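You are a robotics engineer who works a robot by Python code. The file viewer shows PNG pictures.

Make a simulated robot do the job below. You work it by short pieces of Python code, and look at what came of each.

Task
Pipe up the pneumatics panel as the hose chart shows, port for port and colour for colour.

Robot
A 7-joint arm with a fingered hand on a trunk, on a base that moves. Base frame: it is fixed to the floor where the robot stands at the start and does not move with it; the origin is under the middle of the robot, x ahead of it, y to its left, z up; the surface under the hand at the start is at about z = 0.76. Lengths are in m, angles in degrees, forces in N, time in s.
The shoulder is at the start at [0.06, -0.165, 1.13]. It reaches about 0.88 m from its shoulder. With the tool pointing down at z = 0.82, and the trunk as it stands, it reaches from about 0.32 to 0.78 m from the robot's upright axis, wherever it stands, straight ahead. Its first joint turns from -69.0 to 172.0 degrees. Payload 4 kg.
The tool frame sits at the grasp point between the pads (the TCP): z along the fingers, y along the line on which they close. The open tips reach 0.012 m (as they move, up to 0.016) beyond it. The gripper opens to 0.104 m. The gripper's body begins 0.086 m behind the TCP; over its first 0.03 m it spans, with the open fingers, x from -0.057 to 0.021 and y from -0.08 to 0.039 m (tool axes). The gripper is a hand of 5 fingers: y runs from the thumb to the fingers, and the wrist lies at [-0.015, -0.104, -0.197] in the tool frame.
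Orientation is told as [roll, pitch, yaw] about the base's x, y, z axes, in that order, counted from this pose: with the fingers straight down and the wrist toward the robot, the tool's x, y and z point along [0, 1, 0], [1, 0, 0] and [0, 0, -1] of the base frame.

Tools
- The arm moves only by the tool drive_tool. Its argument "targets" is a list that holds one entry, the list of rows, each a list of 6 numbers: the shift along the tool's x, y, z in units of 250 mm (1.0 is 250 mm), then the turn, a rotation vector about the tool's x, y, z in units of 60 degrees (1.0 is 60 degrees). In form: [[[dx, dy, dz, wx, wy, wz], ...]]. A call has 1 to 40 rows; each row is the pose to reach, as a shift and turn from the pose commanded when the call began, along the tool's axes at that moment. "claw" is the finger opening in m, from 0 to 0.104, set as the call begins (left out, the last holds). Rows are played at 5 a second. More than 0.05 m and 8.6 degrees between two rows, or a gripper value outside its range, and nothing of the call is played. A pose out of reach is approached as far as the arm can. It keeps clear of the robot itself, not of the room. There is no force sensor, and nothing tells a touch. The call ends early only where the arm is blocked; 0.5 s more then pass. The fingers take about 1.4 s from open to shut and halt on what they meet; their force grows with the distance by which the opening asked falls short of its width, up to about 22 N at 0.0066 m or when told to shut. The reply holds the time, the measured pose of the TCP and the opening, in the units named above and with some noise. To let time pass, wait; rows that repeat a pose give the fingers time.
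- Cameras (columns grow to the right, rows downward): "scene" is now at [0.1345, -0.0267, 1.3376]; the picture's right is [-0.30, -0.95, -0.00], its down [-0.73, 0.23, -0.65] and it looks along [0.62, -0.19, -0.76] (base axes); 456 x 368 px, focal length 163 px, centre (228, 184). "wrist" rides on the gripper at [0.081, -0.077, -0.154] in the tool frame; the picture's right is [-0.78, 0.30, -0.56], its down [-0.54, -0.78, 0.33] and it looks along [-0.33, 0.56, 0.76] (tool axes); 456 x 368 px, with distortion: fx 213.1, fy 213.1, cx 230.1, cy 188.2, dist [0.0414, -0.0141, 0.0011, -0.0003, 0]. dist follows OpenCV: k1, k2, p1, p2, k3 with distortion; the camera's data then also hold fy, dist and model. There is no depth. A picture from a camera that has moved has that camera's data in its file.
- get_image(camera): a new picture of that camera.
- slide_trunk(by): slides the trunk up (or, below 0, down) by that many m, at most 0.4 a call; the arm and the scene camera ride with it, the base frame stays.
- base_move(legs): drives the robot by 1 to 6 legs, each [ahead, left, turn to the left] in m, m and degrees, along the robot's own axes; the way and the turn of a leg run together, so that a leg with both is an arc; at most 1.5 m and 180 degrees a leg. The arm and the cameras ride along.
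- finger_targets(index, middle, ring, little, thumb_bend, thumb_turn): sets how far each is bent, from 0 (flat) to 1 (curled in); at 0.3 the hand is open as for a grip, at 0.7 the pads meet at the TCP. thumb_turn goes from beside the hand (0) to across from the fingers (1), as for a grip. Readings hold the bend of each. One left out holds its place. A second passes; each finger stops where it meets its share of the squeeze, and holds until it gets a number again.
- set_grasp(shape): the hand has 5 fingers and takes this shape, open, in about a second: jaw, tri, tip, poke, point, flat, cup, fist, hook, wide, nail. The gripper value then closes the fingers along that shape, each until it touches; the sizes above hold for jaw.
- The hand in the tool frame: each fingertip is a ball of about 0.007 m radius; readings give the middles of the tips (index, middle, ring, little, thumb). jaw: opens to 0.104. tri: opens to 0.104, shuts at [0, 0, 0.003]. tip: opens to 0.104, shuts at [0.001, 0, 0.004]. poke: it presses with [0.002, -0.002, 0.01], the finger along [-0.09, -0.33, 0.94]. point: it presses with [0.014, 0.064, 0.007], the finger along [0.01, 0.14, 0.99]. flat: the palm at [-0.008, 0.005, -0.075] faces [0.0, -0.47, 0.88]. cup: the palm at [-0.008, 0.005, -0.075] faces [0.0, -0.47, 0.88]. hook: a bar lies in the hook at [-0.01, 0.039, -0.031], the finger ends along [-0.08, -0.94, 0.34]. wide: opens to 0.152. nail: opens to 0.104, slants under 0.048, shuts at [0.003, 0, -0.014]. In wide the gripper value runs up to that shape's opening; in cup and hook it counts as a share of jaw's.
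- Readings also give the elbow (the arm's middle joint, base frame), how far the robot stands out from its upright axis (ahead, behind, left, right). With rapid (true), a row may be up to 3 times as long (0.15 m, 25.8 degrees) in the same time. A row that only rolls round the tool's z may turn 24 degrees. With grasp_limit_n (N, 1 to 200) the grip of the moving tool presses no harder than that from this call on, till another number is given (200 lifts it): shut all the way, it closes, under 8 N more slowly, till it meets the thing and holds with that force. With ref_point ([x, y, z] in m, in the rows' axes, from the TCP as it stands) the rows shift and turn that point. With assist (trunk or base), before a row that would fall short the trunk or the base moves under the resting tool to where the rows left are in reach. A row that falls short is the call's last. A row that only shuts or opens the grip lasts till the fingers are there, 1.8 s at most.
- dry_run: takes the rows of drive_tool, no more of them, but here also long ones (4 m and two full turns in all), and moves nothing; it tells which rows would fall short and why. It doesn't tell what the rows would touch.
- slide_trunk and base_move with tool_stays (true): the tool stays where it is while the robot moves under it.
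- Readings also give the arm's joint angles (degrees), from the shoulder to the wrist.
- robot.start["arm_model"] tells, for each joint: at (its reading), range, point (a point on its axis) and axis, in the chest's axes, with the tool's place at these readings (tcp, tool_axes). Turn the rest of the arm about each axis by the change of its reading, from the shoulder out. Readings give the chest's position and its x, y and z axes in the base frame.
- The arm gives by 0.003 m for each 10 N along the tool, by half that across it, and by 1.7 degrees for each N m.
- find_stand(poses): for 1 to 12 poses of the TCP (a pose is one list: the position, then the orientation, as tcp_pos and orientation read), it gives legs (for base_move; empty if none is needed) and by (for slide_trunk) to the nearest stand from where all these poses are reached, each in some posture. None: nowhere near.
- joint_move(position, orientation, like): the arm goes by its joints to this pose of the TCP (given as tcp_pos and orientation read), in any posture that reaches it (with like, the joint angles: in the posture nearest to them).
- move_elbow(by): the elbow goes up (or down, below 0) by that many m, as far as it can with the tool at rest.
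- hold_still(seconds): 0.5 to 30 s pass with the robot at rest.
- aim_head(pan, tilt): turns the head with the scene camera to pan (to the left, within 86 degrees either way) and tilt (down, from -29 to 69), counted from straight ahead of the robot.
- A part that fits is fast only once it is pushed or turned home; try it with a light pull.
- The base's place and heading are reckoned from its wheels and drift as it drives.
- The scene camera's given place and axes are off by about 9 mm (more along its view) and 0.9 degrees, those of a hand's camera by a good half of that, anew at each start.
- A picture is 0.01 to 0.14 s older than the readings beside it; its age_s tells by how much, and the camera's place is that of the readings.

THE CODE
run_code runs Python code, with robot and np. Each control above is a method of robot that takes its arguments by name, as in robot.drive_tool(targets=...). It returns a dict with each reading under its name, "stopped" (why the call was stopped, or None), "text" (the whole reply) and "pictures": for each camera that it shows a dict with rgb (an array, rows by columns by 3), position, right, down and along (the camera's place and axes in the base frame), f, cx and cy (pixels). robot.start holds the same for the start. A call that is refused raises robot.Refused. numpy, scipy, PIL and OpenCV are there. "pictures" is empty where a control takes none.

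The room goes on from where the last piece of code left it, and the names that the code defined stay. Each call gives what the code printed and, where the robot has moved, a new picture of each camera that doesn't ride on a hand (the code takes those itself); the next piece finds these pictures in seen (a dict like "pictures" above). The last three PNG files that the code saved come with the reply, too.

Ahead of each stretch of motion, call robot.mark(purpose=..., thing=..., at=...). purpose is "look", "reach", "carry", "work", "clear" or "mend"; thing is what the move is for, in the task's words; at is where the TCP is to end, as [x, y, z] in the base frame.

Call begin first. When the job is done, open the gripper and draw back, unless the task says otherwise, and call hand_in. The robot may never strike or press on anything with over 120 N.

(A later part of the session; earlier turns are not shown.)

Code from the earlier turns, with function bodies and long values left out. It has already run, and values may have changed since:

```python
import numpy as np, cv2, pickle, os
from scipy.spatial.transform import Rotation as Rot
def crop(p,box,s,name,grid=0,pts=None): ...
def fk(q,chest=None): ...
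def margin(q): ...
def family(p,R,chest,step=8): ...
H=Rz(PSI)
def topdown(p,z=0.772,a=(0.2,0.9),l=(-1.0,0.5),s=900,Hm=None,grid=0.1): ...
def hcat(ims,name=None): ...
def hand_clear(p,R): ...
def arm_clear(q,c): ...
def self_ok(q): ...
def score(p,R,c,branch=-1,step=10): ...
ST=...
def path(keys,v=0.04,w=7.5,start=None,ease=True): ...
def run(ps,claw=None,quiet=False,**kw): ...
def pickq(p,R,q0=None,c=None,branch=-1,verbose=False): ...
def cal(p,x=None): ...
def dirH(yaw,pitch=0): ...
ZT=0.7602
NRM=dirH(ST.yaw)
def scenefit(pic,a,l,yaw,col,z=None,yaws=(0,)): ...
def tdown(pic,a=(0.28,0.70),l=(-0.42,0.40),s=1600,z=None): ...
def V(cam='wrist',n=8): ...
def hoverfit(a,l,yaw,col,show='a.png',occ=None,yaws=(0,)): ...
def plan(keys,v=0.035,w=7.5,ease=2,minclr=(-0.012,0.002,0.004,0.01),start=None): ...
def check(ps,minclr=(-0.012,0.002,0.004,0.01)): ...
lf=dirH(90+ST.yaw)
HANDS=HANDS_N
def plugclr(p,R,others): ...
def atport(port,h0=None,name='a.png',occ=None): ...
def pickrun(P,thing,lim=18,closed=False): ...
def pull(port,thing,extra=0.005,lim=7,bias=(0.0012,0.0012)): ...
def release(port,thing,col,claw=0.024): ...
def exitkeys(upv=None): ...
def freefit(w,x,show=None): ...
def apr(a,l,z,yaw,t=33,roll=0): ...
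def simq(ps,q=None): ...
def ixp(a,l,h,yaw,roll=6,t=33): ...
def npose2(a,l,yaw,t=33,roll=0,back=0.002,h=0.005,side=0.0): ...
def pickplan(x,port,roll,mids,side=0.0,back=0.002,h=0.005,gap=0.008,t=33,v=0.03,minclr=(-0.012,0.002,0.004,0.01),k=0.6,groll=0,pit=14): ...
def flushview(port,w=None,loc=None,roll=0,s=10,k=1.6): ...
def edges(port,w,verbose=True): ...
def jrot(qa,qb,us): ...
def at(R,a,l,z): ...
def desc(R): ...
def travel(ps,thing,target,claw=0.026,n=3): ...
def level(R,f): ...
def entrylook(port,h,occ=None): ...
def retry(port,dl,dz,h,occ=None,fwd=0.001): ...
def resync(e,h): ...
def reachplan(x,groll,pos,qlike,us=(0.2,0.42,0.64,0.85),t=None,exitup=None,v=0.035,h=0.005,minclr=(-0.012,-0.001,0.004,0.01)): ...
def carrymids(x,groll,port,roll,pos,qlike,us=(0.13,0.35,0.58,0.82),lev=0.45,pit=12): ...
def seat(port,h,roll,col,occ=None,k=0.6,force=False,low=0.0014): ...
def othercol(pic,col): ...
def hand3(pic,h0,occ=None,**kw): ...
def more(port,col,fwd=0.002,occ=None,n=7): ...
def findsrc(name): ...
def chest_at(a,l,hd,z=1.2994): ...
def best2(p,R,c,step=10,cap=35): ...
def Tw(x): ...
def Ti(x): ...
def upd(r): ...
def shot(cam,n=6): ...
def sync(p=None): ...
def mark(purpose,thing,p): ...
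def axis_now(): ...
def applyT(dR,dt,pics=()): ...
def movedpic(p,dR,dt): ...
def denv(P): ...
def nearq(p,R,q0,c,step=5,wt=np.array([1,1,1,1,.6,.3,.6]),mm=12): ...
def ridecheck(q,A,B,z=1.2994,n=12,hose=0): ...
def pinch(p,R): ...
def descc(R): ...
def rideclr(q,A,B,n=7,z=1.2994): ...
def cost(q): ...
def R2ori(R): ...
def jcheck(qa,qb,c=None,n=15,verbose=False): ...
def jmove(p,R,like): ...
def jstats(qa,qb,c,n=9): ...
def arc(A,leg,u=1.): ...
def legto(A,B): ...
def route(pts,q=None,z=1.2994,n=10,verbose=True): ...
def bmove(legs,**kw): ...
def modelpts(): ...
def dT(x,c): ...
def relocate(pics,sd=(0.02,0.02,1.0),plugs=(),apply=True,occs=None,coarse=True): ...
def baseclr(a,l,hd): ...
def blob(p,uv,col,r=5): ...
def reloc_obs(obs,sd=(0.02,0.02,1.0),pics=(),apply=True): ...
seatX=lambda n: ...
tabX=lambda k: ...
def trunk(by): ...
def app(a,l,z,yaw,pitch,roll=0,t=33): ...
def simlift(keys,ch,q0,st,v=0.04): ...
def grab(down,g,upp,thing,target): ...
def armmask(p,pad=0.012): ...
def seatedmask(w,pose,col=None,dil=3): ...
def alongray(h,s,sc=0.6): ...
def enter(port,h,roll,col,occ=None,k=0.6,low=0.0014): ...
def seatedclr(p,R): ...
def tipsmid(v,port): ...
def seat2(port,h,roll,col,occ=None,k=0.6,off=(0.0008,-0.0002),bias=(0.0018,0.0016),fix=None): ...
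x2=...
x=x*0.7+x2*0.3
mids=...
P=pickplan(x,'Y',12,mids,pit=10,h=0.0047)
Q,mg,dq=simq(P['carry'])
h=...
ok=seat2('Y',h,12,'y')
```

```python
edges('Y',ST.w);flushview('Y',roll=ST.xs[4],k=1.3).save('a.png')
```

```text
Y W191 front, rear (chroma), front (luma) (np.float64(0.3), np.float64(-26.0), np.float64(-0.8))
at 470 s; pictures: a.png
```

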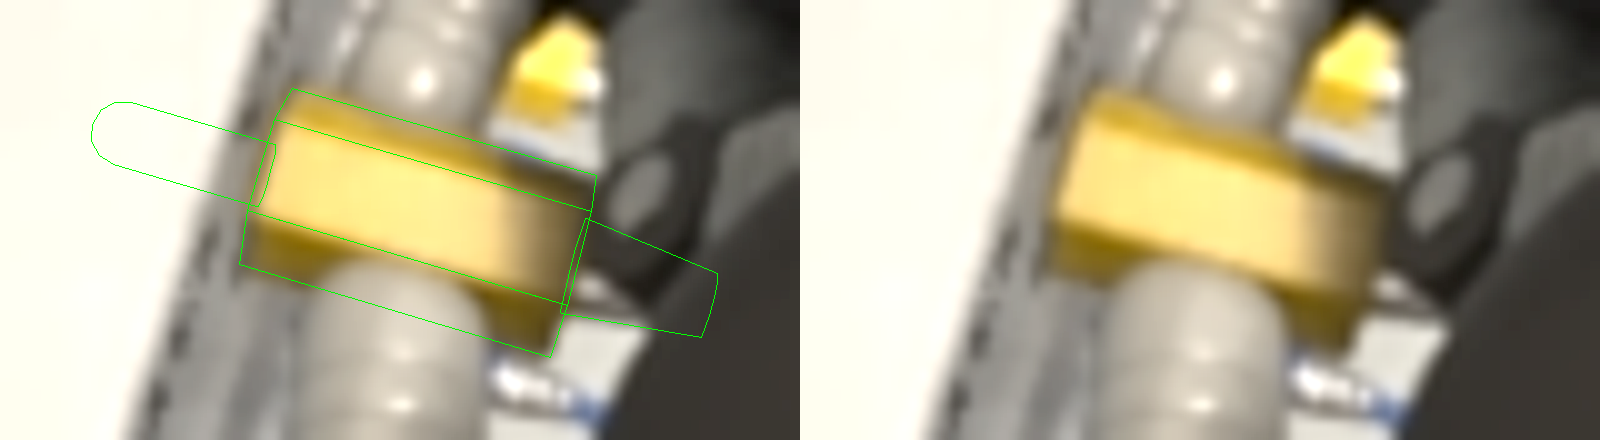

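```python
xs_,e=pull('Y','check the yellow plug in Y with a light pull',extra=0.0055,bias=(0.0014,0.0008));print('pull load mm',round((ST.loc[0]-ST.cp)@NRM*1000,1))
edges('Y',ST.w)
s=V('scene');tdown(s,(0.26,0.86),(-0.1,0.42),1500).save('b.png')
```

```text
loc {'X': 0.8, 'Z': 0.1, 'A1': 0.1, 'A2': 0.5, 'V4': 1.5} camdata-loc [ 0.9 -0.6 -0.4]
Y depth mm 14.7 side 0.6 yaw,pitch,roll [-0.9  0.3 -7.3] rms 4.1
tips rel plug centre (ahead,left,up) mm [ 0.6  0.3 -1.2]
pull load mm 2.5
Y W192 front, rear (chroma), front (luma) (np.float64(0.3), np.float64(-26.9), np.float64(-0.8))
at 472 s; pictures: scene, a.png, b.png
```

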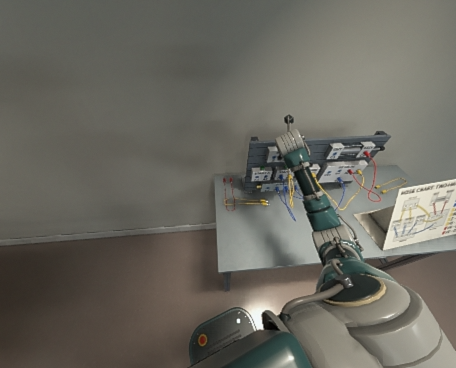

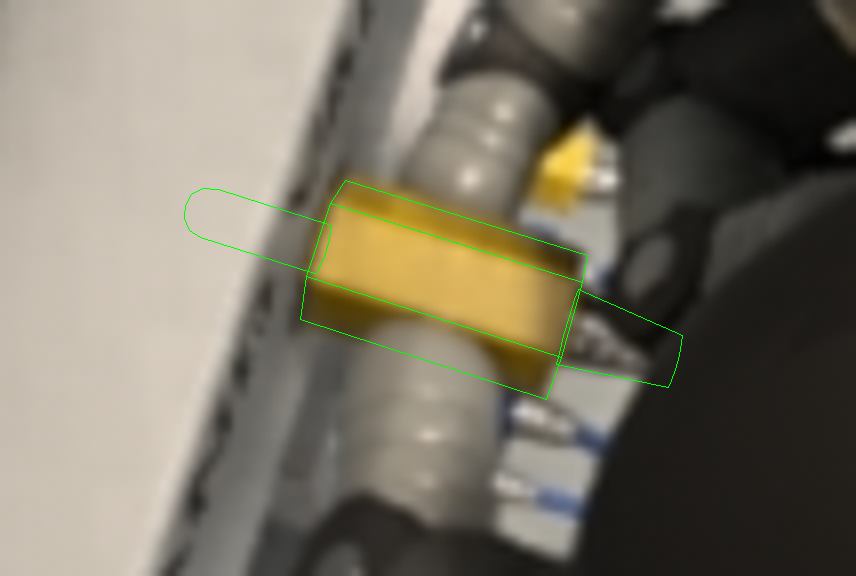

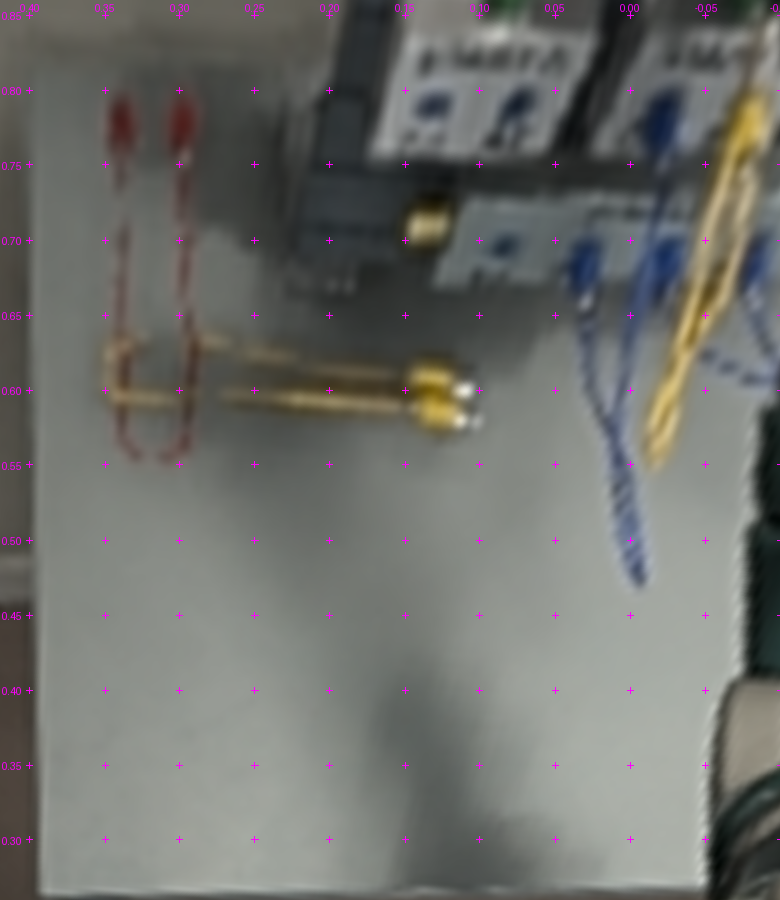

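```python
for n in('ixp','thp'):
    try:print(findsrc(n))
    except Exception as ex:print(n,ex)
import linecache
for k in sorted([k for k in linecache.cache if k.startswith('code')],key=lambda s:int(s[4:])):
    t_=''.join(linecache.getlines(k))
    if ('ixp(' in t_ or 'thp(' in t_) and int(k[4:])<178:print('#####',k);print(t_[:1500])
print(HANDS.round(3))
```

```text
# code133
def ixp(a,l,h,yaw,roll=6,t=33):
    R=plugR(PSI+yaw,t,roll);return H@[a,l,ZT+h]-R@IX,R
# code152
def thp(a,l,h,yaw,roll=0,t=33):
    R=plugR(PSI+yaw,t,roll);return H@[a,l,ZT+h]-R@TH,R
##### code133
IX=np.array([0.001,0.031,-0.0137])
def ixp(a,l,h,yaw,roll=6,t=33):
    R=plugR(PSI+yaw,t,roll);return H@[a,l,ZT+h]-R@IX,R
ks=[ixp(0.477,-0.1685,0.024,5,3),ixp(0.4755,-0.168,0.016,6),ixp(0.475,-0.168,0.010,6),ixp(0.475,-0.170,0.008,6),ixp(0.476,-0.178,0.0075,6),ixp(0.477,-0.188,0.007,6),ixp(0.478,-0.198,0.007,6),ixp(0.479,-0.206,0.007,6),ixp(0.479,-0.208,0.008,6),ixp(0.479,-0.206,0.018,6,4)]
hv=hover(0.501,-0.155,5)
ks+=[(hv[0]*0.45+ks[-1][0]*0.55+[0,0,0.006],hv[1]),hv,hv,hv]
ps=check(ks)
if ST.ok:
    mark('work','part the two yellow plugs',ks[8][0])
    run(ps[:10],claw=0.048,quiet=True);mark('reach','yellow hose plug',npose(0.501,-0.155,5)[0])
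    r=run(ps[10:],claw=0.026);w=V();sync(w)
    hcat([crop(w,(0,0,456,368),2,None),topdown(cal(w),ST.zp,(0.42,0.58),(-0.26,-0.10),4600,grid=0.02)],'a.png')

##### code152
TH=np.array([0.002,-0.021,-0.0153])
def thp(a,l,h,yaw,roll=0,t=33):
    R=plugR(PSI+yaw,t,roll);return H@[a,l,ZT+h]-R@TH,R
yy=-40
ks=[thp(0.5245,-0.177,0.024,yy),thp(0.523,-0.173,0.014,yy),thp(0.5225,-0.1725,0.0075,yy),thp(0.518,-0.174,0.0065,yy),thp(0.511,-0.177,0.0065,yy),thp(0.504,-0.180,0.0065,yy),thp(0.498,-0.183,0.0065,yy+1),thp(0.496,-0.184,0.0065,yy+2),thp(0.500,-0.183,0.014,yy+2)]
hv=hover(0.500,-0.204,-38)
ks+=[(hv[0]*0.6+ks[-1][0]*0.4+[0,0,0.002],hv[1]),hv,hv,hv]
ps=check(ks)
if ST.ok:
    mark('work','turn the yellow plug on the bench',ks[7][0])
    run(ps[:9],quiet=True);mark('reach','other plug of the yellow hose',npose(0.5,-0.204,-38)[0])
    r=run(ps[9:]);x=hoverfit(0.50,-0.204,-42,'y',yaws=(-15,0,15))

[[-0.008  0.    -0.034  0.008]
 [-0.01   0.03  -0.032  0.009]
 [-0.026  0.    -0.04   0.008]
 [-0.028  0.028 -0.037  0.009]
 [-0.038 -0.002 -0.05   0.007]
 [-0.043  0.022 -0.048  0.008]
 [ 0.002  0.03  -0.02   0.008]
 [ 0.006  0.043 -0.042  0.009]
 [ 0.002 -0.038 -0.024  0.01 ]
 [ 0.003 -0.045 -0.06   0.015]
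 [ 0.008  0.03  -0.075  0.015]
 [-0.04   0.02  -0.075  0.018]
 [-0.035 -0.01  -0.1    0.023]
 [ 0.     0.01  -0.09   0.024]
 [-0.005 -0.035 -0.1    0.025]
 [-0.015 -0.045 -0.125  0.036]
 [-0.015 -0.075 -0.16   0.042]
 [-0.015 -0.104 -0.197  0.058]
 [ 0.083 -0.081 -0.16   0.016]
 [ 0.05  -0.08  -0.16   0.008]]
at 472 s; pictures: none, as the robot has not moved
```

```python
hvp=ixp(0.594,0.25,0.036,22,10)
q1=pickq(*hvp,np.array([5,20,10,75,-10,-60,95.]));print(q1.round())
Rs=jrot(ST.q,q1,[0.25,0.55,0.85])
def pl1():
    ks=exitkeys()+[at(Rs[0],0.56,0.14,1.075),at(Rs[1],0.555,0.215,0.98),at(Rs[2],0.57,0.265,0.87),hvp]
    ps=path(ks[:1],v=0.007,ease=False);ps+=path(ks[1:],v=0.04,w=8,ease=2,start=ps[-1]);return check(ps,(-0.012,-0.001,0.004,0.01))
ps=pl1();Q,mg,dq=simq(ps);print(Q[::3].round(),[seatedclr(*p_) for p_ in ps[:6]])
ps2=path([ixp(0.36,0.26,0.007,22,10)],start=ixp(0.594,0.25,0.007,22,10));Q,mg,dq=simq(ps2,ST.qend.copy());print(Q.round(),mg)
```

```text
[  8.   9.  -4.  84. -22. -65. 108.]
rows 16 hand [0.031 0.015 0.373 0.219] [15  0  2  0] arm [0.143 0.128 0.369 0.278] [15  0  2  0] margin 3.0 q [ 12.  23. -22.  84. -11. -70. 125.] elbow [0.18 0.13 0.99]
[[  21.   39.    4.  100.    6. -101.  111.]
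 [  18.   40.    7.  112.    7. -110.  111.]
 [  15.   33.   -5.  116.   -0. -108.  117.]
 [  11.   28.  -15.  106.   -7.  -93.  122.]
 [  11.   24.  -21.   88.  -11.  -74.  124.]
 [  12.   23.  -22.   84.  -11.  -70.  125.]] [{}, {}, {}, {}, {}, {}]
[[  9.  22. -23.  82. -14. -67. 128.]
 [  4.  23. -23.  89. -16. -69. 130.]
 [ -1.  23. -23.  95. -18. -71. 132.]
 [ -6.  24. -24. 100. -20. -72. 134.]
 [-11.  24. -25. 104. -23. -74. 136.]
 [-15.  24. -26. 108. -27. -74. 138.]
 [-19.  23. -27. 110. -29. -75. 140.]
 [-21.  23. -28. 112. -31. -75. 141.]] 31.113501222707725
at 472 s; pictures: scene
```

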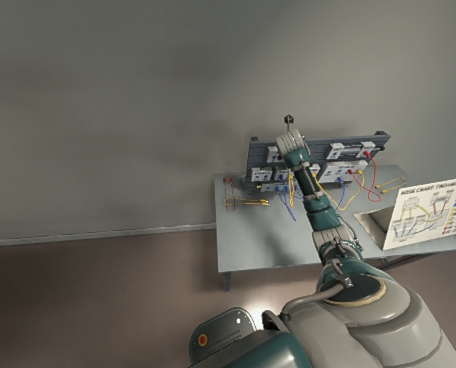

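```python
def pl1():
    ex=exitkeys();ex[1]=(ex[1][0]+[0,0,0.002],Rot.from_rotvec(-lf*np.radians(2)).as_matrix()@ex[1][1])
    ks=ex+[app(0.572,0.14,1.078,16,8,12),app(0.565,0.215,0.98,24,5,10),app(0.575,0.265,0.87,22,1,10),hvp]
    ps=path(ks[:1],v=0.007,ease=False);ps+=path(ks[1:],v=0.04,w=8,ease=2,start=ps[-1]);return check(ps,(-0.012,-0.001,0.004,0.01))
release('Y','yellow plug in Y','y')
ps=pl1()
if ST.ok:
    travel(ps,'near leg of the left yellow hose',ixp(0.594,0.25,0.007,22,10)[0],claw=0.048)
    w=V();sync(w);s=V('scene')
    ix=H.T@(ST.cp+ST.cR@np.array(ST.r['fingertips'][0]));print(ix.round(4))
    hcat([crop(w,(0,0,456,368),2,None),topdown(cal(w),ZT+0.003,(0.52,0.68),(0.09,0.37),3200,grid=0.02)],'a.png');tdown(s,(0.26,0.86),(-0.1,0.42),1500).save('b.png')
```

```text
rows 17 hand [0.031 0.    0.374 0.217] [16  0  2  0] arm [0.143 0.127 0.37  0.276] [15  0  2  0] margin 11.0 q [ 10.  20. -17.  85. -14. -69. 121.] elbow [0.17 0.15 0.99]
t 476.8 tcpH [0.5896 0.2819 0.7903] err mm [ 1.7 -0.9  0.6] deg [-0.13  0.05  0.26] open 0.0488 q [ 10.  20. -17.  84. -14. -69. 120.] elbowH [0.19  0.15  0.986] chest [0.0866, 0.3594, 1.2998] stopped None
   tips [0.0012, 0.0309, -0.013] [0.0, -0.0306, -0.0142] arm clr [0.143 0.152 0.471 0.333]
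[0.5953 0.2499 0.7933]
at 477 s; pictures: scene, a.png, b.png
```

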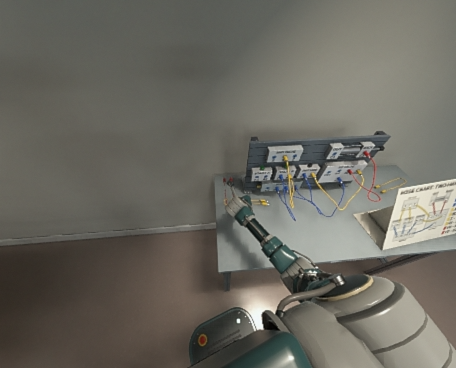

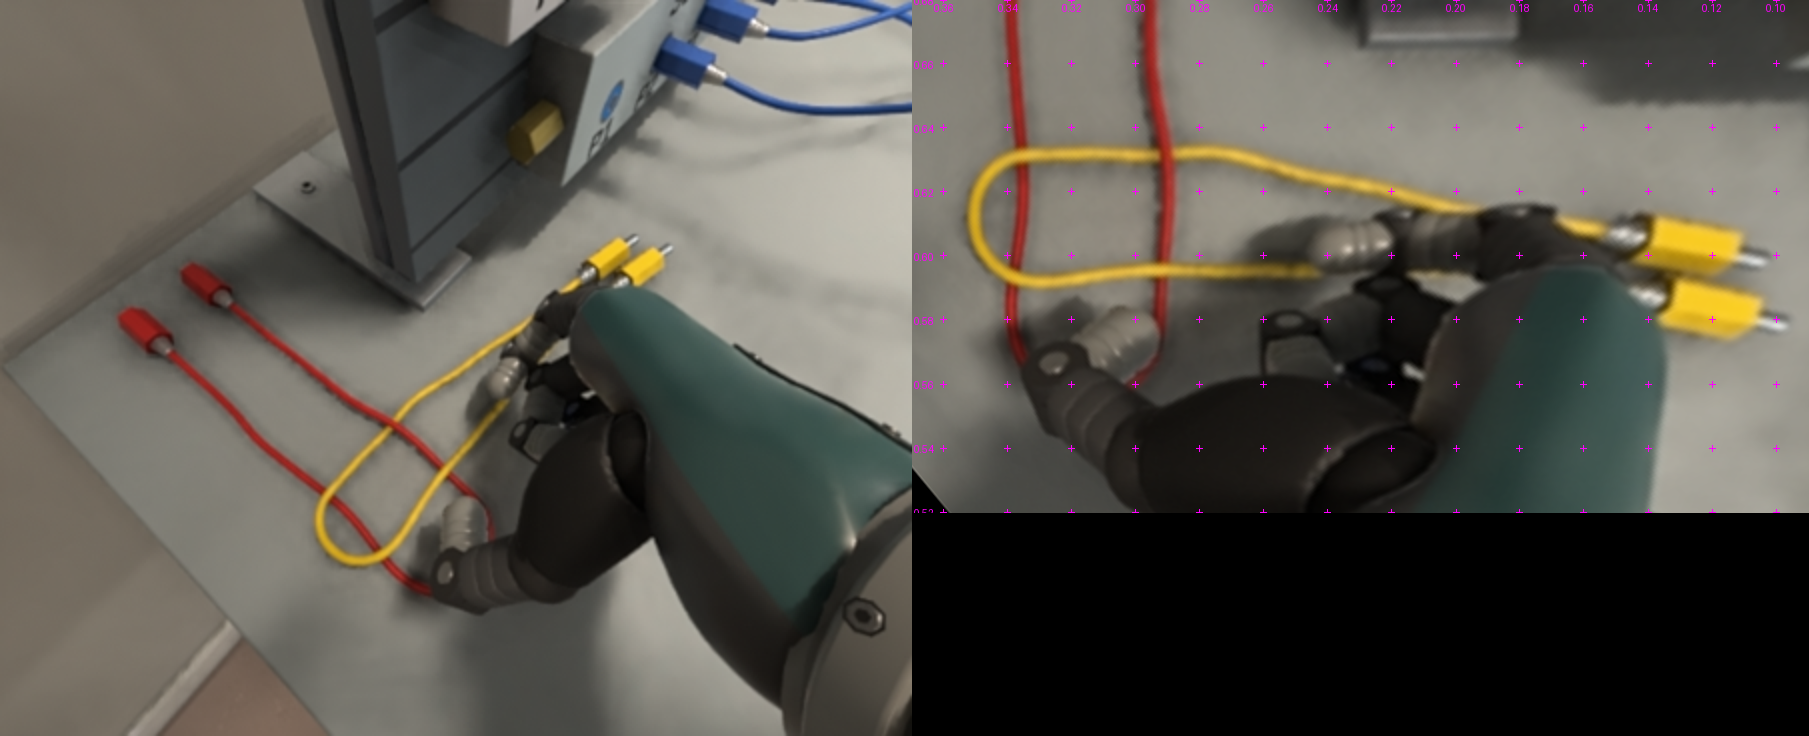

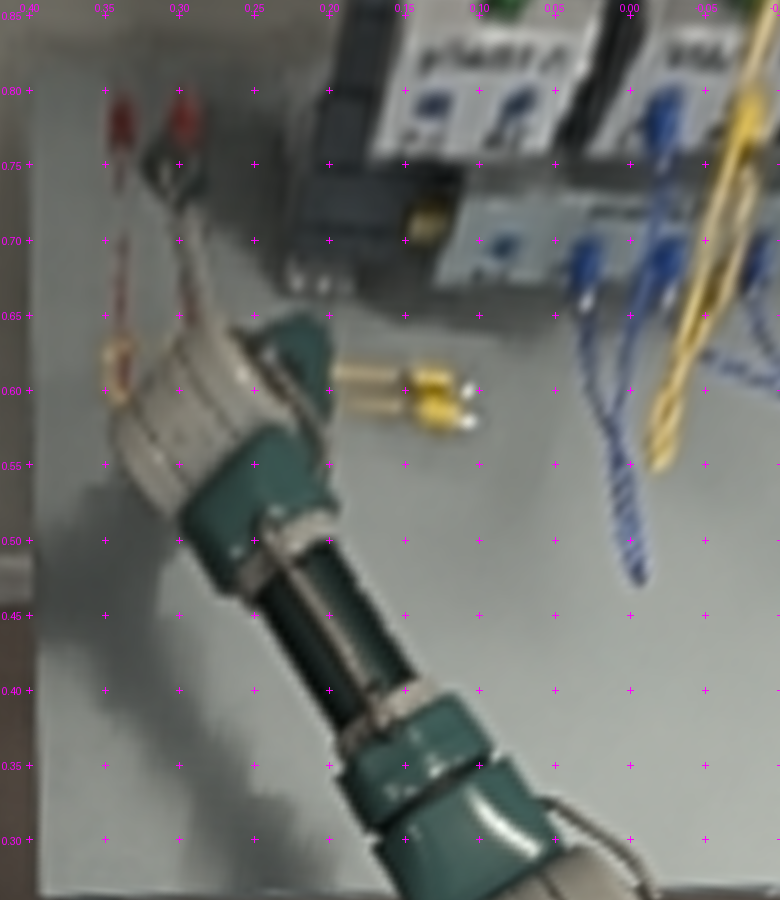

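```python
ks=[ixp(0.596,0.25,0.022,22,12),ixp(0.596,0.25,0.012,22,14),ixp(0.596,0.25,0.0075,22,14)]
ps=ks+path([ixp(0.385,0.25,0.0072,16,14)],v=0.022,start=ks[-1],ease=True)
ps=check(ps)
if ST.ok:
    mark('work','draw the left yellow hose forward to turn and part its plugs',ps[-1][0]);run(ps)
    w=V();s=V('scene')
    hcat([crop(w,(0,0,456,368),2,None),topdown(cal(w),ZT+0.004,(0.34,0.82),(0.06,0.40),1530,grid=0.05)],'a.png');tdown(s,(0.26,0.86),(-0.1,0.42),1500).save('b.png')
```

```text
rows 14 hand [0.003 0.061 0.535 0.241] [13  2  3  1] arm [0.121 0.142 0.473 0.326] [11  1  1  1] margin 34.0 q [-20.  17. -18. 110. -27. -73. 135.] elbow [0.   0.11 0.99]
t 480.7 tcpH [0.3834 0.2836 0.7655] err mm [1.1 0.1 2.3] deg [ 0.01 -0.4  -0.16] open 0.0487 q [-20.  16. -18. 110. -28. -73. 135.] elbowH [0.018 0.119 0.984] chest [0.0855, 0.3607, 1.3001] stopped None
   tips [0.0012, 0.031, -0.0136] [0.001, -0.0317, -0.0141] arm clr [0.125 0.342 0.527 0.534]
at 481 s; pictures: scene, a.png, b.png
```

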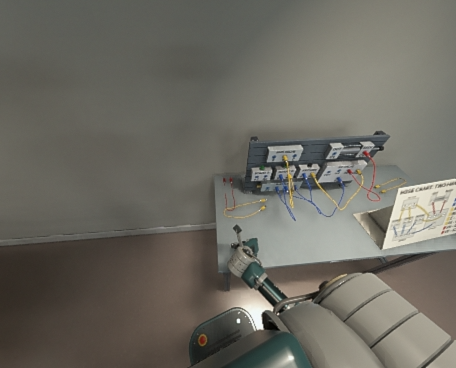

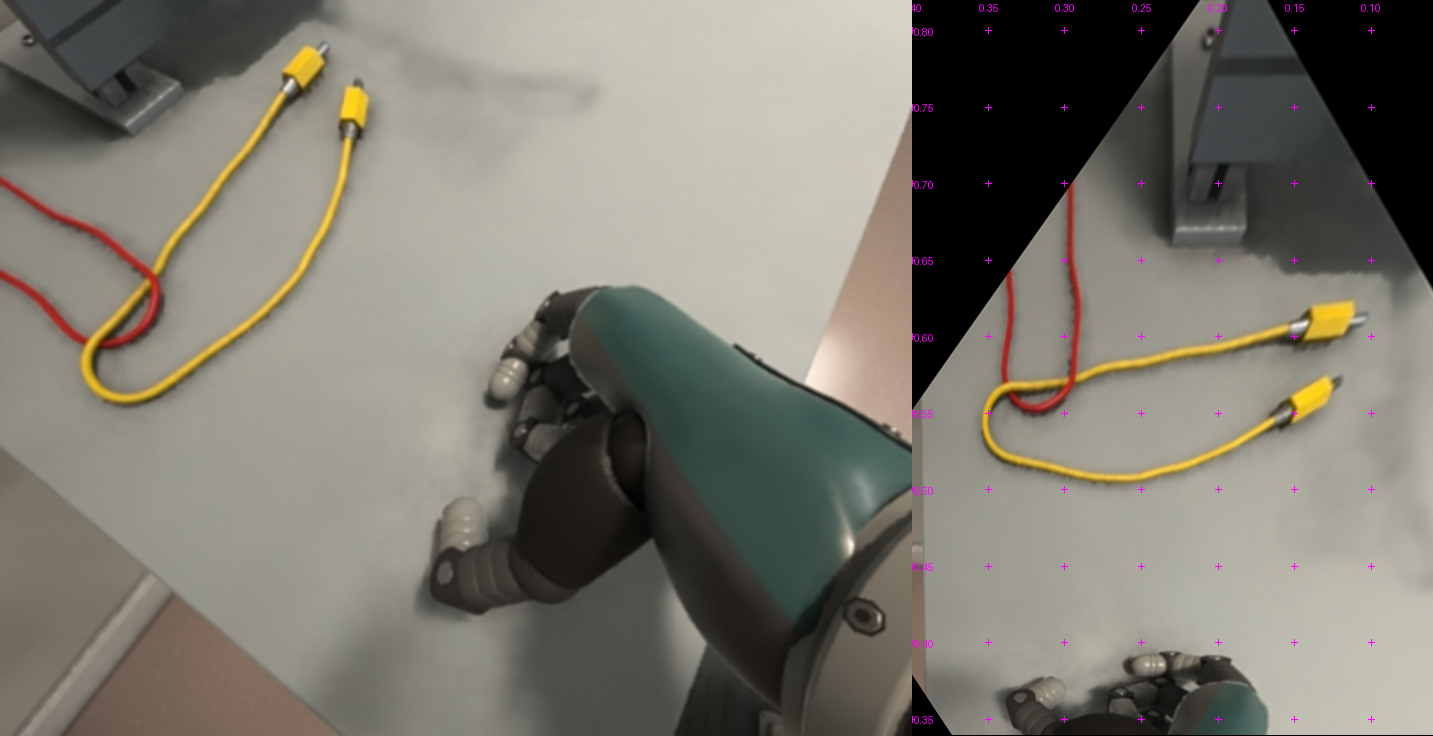

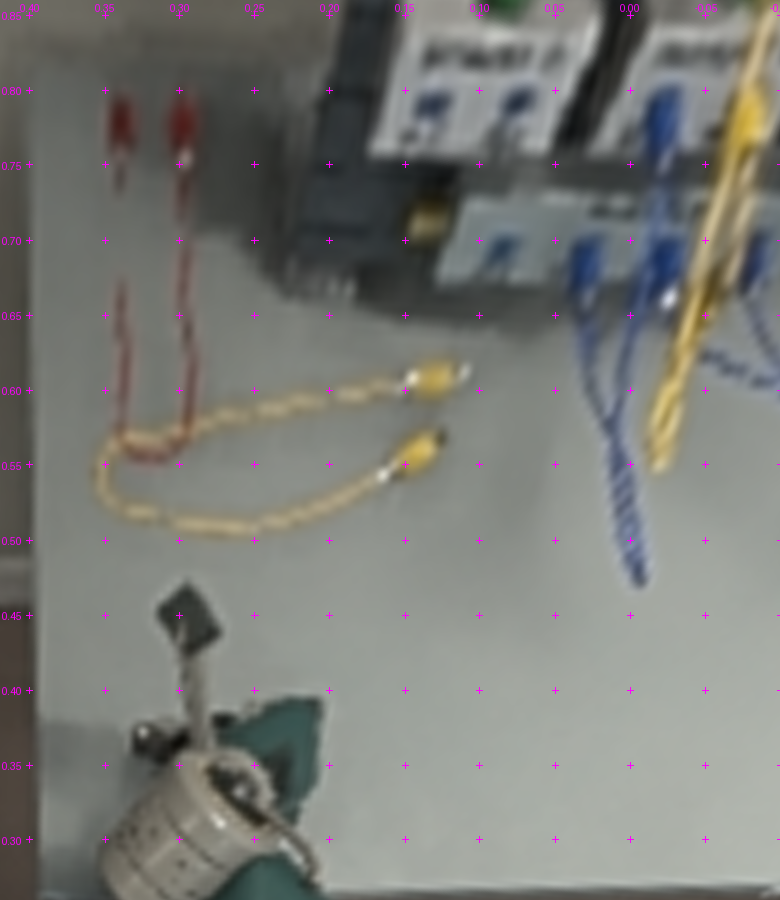

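```python
ya=scenefit(w,0.558,0.138,-55,'y',yaws=(0,-10,10));yb=scenefit(w,0.61,0.127,-83,'y',yaws=(0,-10,10))
for dy in(0,8):
  for ro,t_,hh_ in((0,33,0.005),(6,32,0.0042),(12,30,0.0035)):
    g=npose2(ya[0],ya[1],ya[2]+dy,t_,ro,h=hh_);s_,q=score(*g,ST.ch)
    pp=path([(g[0]+[0,0,0.03],g[1]),g],v=0.04);Q,mg,dq=simq(pp)
    print(dy,ro,round(s_),None if q is None else q.round(),'sim',Q[-1].round(),round(mg),hand_clear(*g).round(3),plugclr(*g,[tuple(yb)]))
```

```text
scene fit [  0.5547   0.1472 -59.719 ] rms 11.0
scene fit [  0.6059   0.1338 -83.233 ] rms 3.6
0 0 6 [  60.   15. -135.   21.   99.  -83. -165.] sim [ 44.   4.  24.  21. -56. -91. 172.] -15 [-0.001  0.004  0.453  0.197] [(22, np.float64(12.6))]
0 6 16 [  63.   24. -122.   38.   84.  -81. -156.] sim [ 35.   5.  12.  38. -40. -94. 172.] 0 [-0.003  0.018  0.451  0.21 ] [(22, np.float64(14.6))]
0 12 22 [  63.   31. -115.   48.   78.  -78. -150.] sim [ 30.   6.  10.  48. -33. -94. 170.] 2 [-0.004  0.032  0.449  0.223] [(22, np.float64(17.4))]
8 0 11 [  64.   21. -132.   36.   89.  -80. -161.] sim [ 34.   6.   4.  36. -39. -95. 168.] 4 [-0.001  0.012  0.447  0.217] [(22, np.float64(18.4))]
8 6 17 [  65.   27. -127.   47.   82.  -77. -155.] sim [ 29.   6.   6.  47. -36. -94. 166.] 6 [-0.003  0.024  0.444  0.229] [(22, np.float64(19.9))]
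8 12 21 [  65.   33. -119.   55.   74.  -75. -151.] sim [ 25.   7.   8.  55. -32. -93. 164.] 8 [-0.004  0.035  0.442  0.241] [(22, np.float64(22.2))]
at 481 s; pictures: none, as the robot has not moved
```

```python
sync(w)
ks=path([ixp(0.42,0.252,0.03,14,14),ixp(0.50,0.255,0.035,10,14),ixp(0.5245,0.255,0.02,8,14),ixp(0.5245,0.255,0.006,8,14)],v=0.03,ease=True)
dr=path([ixp(0.405,0.252,0.0042,0,14)],v=0.018,start=ks[-1],ease=True)
ps=check(ks+dr)
if ST.ok:
    mark('mend','near leg of the left yellow hose, which slid out under the fingertip',dr[-1][0]);run(ps)
    w=V();s=V('scene')
    hcat([crop(w,(0,0,456,368),2,None),topdown(cal(w),ZT+0.005,(0.34,0.72),(0.06,0.40),1900,grid=0.05)],'a.png');tdown(s,(0.26,0.86),(-0.1,0.42),1500).save('b.png')
```

```text
rows 15 hand [-0.     0.133  0.55   0.312] [14  5  8  5] arm [0.118 0.208 0.511 0.382] [14  6  3  6] margin 30.0 q [-12.   8. -15. 103. -32. -82. 142.] elbow [0.03 0.17 0.97]
t 484.2 tcpH [0.4161 0.2843 0.7625] err mm [ 4.5 -0.7  2.3] deg [-0.2   0.1   0.26] open 0.0475 q [-11.  12. -18. 103. -30. -84. 145.] elbowH [0.06  0.158 0.968] chest [0.0857, 0.3612, 1.3003] stopped None
   tips [0.0011, 0.0306, -0.0129] [0.001, -0.0317, -0.0141] arm clr [0.122 0.309 0.536 0.487]
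at 484 s; pictures: scene, a.png, b.png
```

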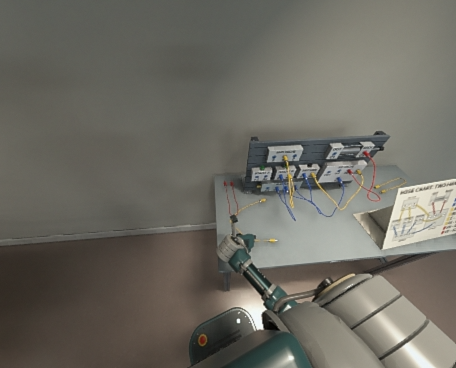

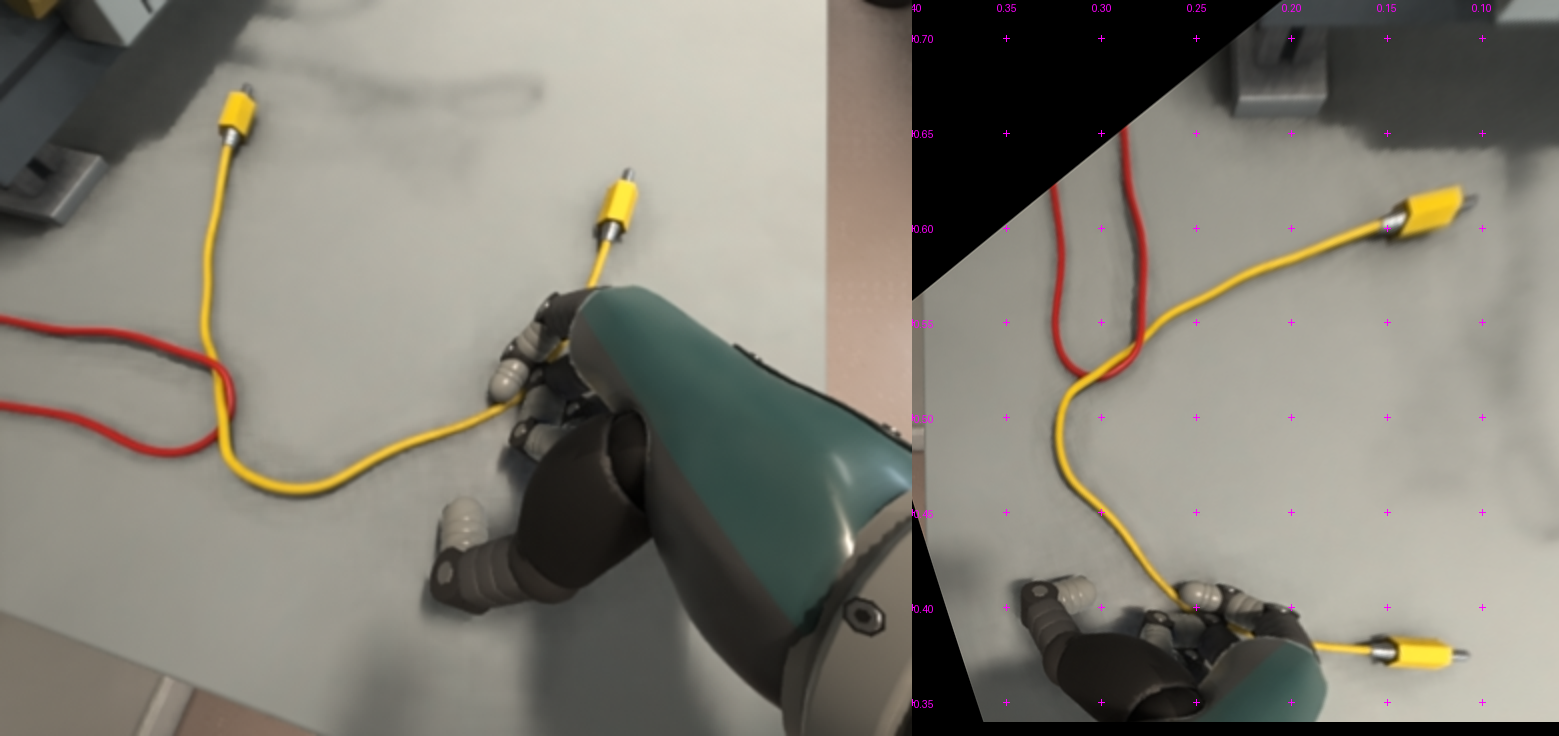

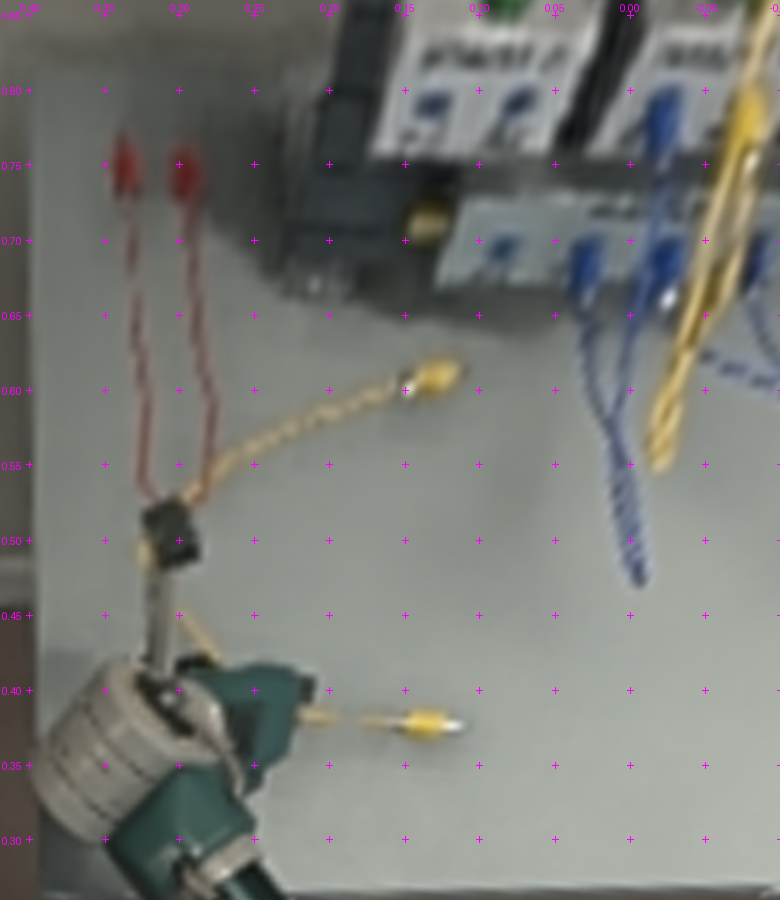

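```python
ya=scenefit(w,0.377,0.134,-92,'y',yaws=(0,-10,10));yb=scenefit(w,0.61,0.128,-72,'y',yaws=(0,-10,10));print(scenefit(s,0.377,0.134,-92,'y'))
for ro,t_,hh_ in((0,33,0.005),(6,31,0.0042),(12,30,0.0035)):
    g=npose2(*ya,t_,ro,h=hh_);F=[(round(min(margin(q)[[0,1,2,4,5,6]])),q.round().astype(int).tolist()) for q in family(*g,ST.ch,12) if self_ok(q) and arm_clear(q,ST.ch).min()>0.01]
    F.sort(key=lambda r:-r[0]);print(ro,F[:6])
    for sg,tot in((1,268),(-1,-92)):
        ks=[apr(0.39,0.2-0.06*u,0.85,tot*u,33,ro*u) for u in(0.15,0.3,0.45,0.6,0.75,0.9)]+[(g[0]+[0,0,0.03],g[1]),g]
        Q,mg,dq=simq(path(ks));print('   ',sg,Q[-1].round(),round(mg),round(dq))
```

```text
scene fit [  0.3767   0.1378 -93.3552] rms 5.3
scene fit [  0.6061   0.133  -77.5181] rms 6.3
scene fit [  0.3776   0.1386 -91.942 ] rms 3.6
[  0.3776   0.1386 -91.942 ]
0 [(26, [62, 39, -121, 66, -79, 84, 59]), (26, [62, 39, -121, 66, 101, -84, -121]), (25, [55, 42, -106, 66, -89, 90, 60]), (25, [55, 42, -106, 66, 91, -90, -120]), (18, [46, 43, -90, 66, -99, 97, 59]), (18, [46, 43, -90, 66, 81, -97, -121])]
    1 [  37.   42.  -72.   66. -110.  105.   57.] 3 8
    -1 [  30.  -16.   59.   66.  -75. -101.  172.] -6 9
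6 [(32, [59, 45, -111, 73, -89, 83, 65]), (32, [59, 45, -111, 73, 91, -83, -115]), (25, [49, 47, -95, 73, -99, 90, 64]), (25, [49, 47, -95, 73, 81, -90, -116]), (20, [67, 42, -127, 73, -80, 76, 64]), (20, [67, 42, -127, 73, 100, -76, -116])]
    1 [  37.   46.  -75.   73. -110.   99.   62.] 9 11
    -1 [  26.  -17.   53.   73.  -67. -101.  172.] -2 7
12 [(31, [52, 49, -100, 79, -101, 84, 70]), (31, [52, 49, -100, 79, 79, -84, -110]), (30, [62, 47, -117, 79, -92, 76, 71]), (30, [62, 47, -117, 79, 88, -76, -109]), (23, [40, 49, -81, 79, -110, 92, 68]), (23, [40, 49, -81, 79, 70, -92, -112])]
    1 [  41.   49.  -82.   79. -109.   92.   68.] 15 16
    -1 [ 23. -19.  52.  79. -63. -98. 172.] 0 10
at 484 s; pictures: none, as the robot has not moved
```

```python
print(np.round(axis_now(),3))
ya=np.array([0.3774,0.138,-92.5]);ch0=ST.ch
for S in[(-0.04,0.58,17.),(0.0,0.62,0.),(0.05,0.64,0.),(0.10,0.66,0.),(0.14,0.67,-5.),(0.05,0.64,-15.)]:
  for z in(1.30,1.22):
    ST.ch=chest_at(*S,z);o=[]
    for ro,t_,hh_ in((0,33,0.005),(6,31,0.0042)):
        g=npose2(*ya,t_,ro,h=hh_);st=fk(ST.q,ST.ch)[:2]
        Q,mg,dq=simq(path([apr(0.39,0.25,0.84,-55,33,5),(g[0]+[0,0,0.03],g[1]),g],start=st));o.append((Q[-1].round().astype(int).tolist(),round(mg)))
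    print(S,z,round(baseclr(*S),2),o)
ST.ch=ch0
```

```text
[-0.042  0.369 17.24 ]
(-0.04, 0.58, 17.0) 1.3 0.06 [([16, 16, 34, 56, -35, -107, 171], 0), ([11, 17, 33, 64, -28, -106, 172], 0)]
(-0.04, 0.58, 17.0) 1.22 0.06 [([21, 7, 49, 74, -57, -110, 152], 0), ([19, 7, 49, 80, -51, -110, 152], 0)]
(0.0, 0.62, 0.0) 1.3 0.06 [([22, 13, 16, 52, -34, -105, 171], 1), ([18, 12, 19, 60, -31, -104, 170], 2)]
(0.0, 0.62, 0.0) 1.22 0.06 [([24, 4, 32, 70, -55, -110, 153], 0), ([21, 4, 32, 76, -49, -109, 153], 0)]
(0.05, 0.64, 0.0) 1.3 0.03 [([13, 14, 19, 63, -31, -107, 168], 1), ([10, 14, 21, 69, -28, -104, 167], 3)]
(0.05, 0.64, 0.0) 1.22 0.03 [([16, 5, 34, 79, -52, -110, 149], 0), ([14, 5, 34, 84, -46, -109, 149], 0)]
(0.1, 0.66, 0.0) 1.3 0.05 [([5, 16, 21, 71, -28, -106, 166], 2), ([2, 15, 24, 76, -25, -104, 165], 4)]
(0.1, 0.66, 0.0) 1.22 0.05 [([9, 6, 35, 86, -48, -110, 146], 0), ([7, 7, 36, 91, -41, -109, 146], 0)]
(0.14, 0.67, -5.0) 1.3 0.04 [([2, 15, 18, 74, -28, -106, 164], 3), ([0, 15, 21, 80, -24, -103, 163], 5)]
(0.14, 0.67, -5.0) 1.22 0.04 [([6, 6, 31, 90, -46, -110, 145], 0), ([4, 7, 32, 94, -39, -109, 146], 0)]
(0.05, 0.64, -15.0) 1.3 0.07 [([25, 6, 7, 51, -37, -104, 169], 3), ([21, 6, 9, 59, -34, -102, 168], 4)]
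(0.05, 0.64, -15.0) 1.22 0.07 [([24, 0, 18, 70, -53, -110, 153], 0), ([21, 0, 18, 76, -48, -109, 153], 0)]
at 484 s; pictures: none, as the robot has not moved
```

```python
sync(w);ST.moved|={'r1a','r1b'}
g=npose2(ya[0],ya[1],ya[2]+180,33,0,back=0.0);hv=(g[0]+[0,0,0.024]+dirH(ya[2]+270)*0.004,g[1])
ps=plan([ixp(0.412,0.252,0.022,3,13),app(0.405,0.23,0.815,30,0,8),app(0.385,0.17,0.815,65,0,2),hv],v=0.035,w=8);Q,mg,dq=simq(ps);print(Q[::3].round())
if ST.ok:
    travel(ps,'near plug of the left yellow hose',g[0],claw=0.026,n=0)
    x=hoverfit(*ya,'y',yaws=(0,-8,8));w=ST.views['W%d'%ST.n]
```

```text
rows 15 hand [0.017 0.185 0.328 0.413] [ 0 10 14  6] arm [0.113 0.278 0.326 0.487] [14 14 14  0] margin 24.0 q [-40.  61.  -8.  98. -25.   0. 122.] elbow [ 0.06 -0.08  1.16]
[[-11.  13. -19. 106. -29. -85. 142.]
 [-20.  30. -17. 115. -19. -72. 130.]
 [-30.  47. -14. 116. -14. -50. 125.]
 [-41.  59.  -9. 110. -18. -23. 125.]
 [-40.  61.  -8.  99. -25.  -0. 122.]]
t 487.9 tcpH [0.3727 0.1444 0.7747] err mm [-1.3  0.1 -1.4] deg [ 0.2   0.09 -0.06] open 0.0265 q [-41.  60.  -8.  99. -25.   0. 121.] elbowH [ 0.075 -0.075  1.158] chest [0.085, 0.3572, 1.299] stopped None
   tips [0.0021, 0.0198, -0.0143] [0.0011, -0.0214, -0.0151] arm clr [0.11  0.281 0.325 0.524]
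hover fit [   0.3772    0.1406 -123.1605    6.2642] rms 3.9
at 488 s; pictures: scene, a.png
```

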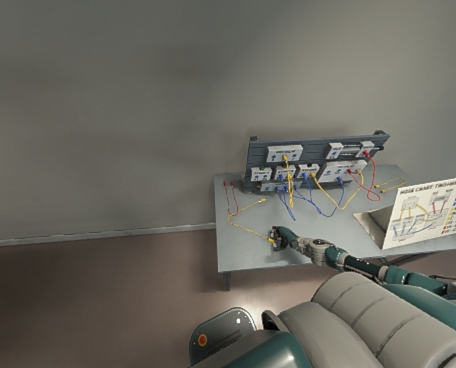

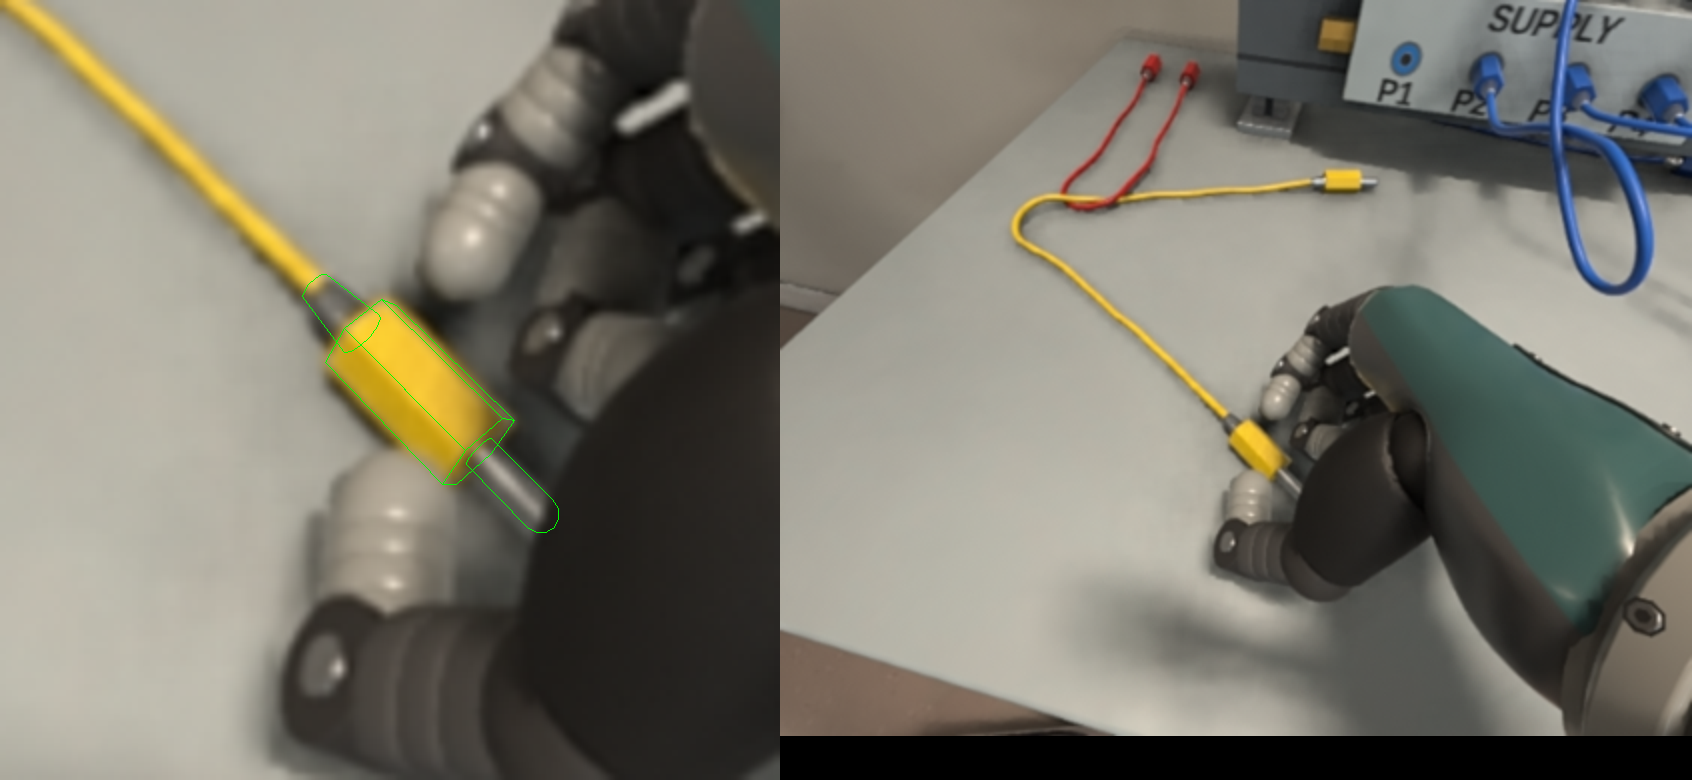

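```python
x2,dz=freefit(w,x);xN=np.array([(x[0]+x2[0])/2,(x[1]+x2[1])/2,(x[2]%360+x2[2]%360)/2]);print(xN)
for ro,t_,hh_ in((0,33,0.005),(6,31,0.0042)):
    g=npose2(*xN,t_,ro,h=hh_);F=[(round(min(margin(q)[[0,1,2,4,5,6]])),q.round().astype(int).tolist()) for q in family(*g,ST.ch,12) if self_ok(q) and arm_clear(q,ST.ch).min()>0.01]
    F.sort(key=lambda r:-r[0]);print(ro,F[:6])
    for rr in(-20,0,20):
        ks=[app(0.372,0.17,0.83,108,0,rr*0.4),app(0.365,0.22,0.865,145,0,rr),app(0.365,0.23,0.865,185,0,rr),app(0.37,0.18,0.83,222,0,rr*0.4+ro*0.6),(g[0]+[0,0,0.024],g[1])]
        pp=path(ks);Q,mg,dq=simq(pp);print('   ',rr,len(pp),Q[len(Q)//2].round(),Q[-1].round(),round(mg),round(dq),all(self_ok(q) for q in Q),(H.T@fk(Q[-1],ST.ch)[2][3]).round(2))
```

```text
free [0.3776 0.1408 0.7652] dz -0.7 yaw -122.3 pitch -3.4 roll 6 rms 3.3
[  0.3774   0.1407 237.2914]
0 [(28, [55, 43, -107, 54, -67, 87, 67]), (28, [55, 43, -107, 54, 113, -87, -113]), (25, [62, 40, -122, 54, -56, 82, 64]), (25, [62, 40, -122, 54, 124, -82, -116]), (23, [48, 43, -91, 54, -78, 92, 68]), (23, [48, 43, -91, 54, 102, -92, -112])]
    -20 23 [  3.  58. -27.  79. -50.  74. 102.] [ 34.  44. -59.  60. -98. 106.  72.] 7 8 True [0.28 0.06 1.09]
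    0 22 [ 16.  64. -43.  88. -65.  69. 124.] [ 36.  45. -63.  60. -95. 104.  72.] 11 9 True [0.28 0.06 1.1 ]
    20 23 [ 35.  66. -65.  94. -79.  68. 151.] [ 42.  46. -75.  60. -87. 100.  72.] 7 21 True [0.3  0.05 1.12]
6 [(34, [60, 46, -113, 63, -68, 79, 72]), (34, [60, 46, -113, 63, 112, -79, -108]), (30, [51, 47, -96, 63, -78, 85, 74]), (30, [51, 47, -96, 63, 102, -85, -106]), (24, [42, 47, -80, 63, -89, 91, 75]), (24, [42, 47, -80, 63, 91, -91, -105])]
    -20 23 [  4.  58. -28.  79. -50.  75. 102.] [  32.   47.  -59.   68. -100.  101.   77.] 9 8 True [0.27 0.04 1.1 ]
    0 22 [ 16.  64. -43.  87. -64.  69. 124.] [ 35.  48. -63.  68. -97.  99.  77.] 14 9 True [0.28 0.04 1.11]
    20 23 [ 35.  66. -65.  93. -78.  67. 151.] [ 41.  50. -75.  68. -90.  94.  77.] 7 21 True [0.29 0.04 1.13]
at 488 s; pictures: none, as the robot has not moved
```

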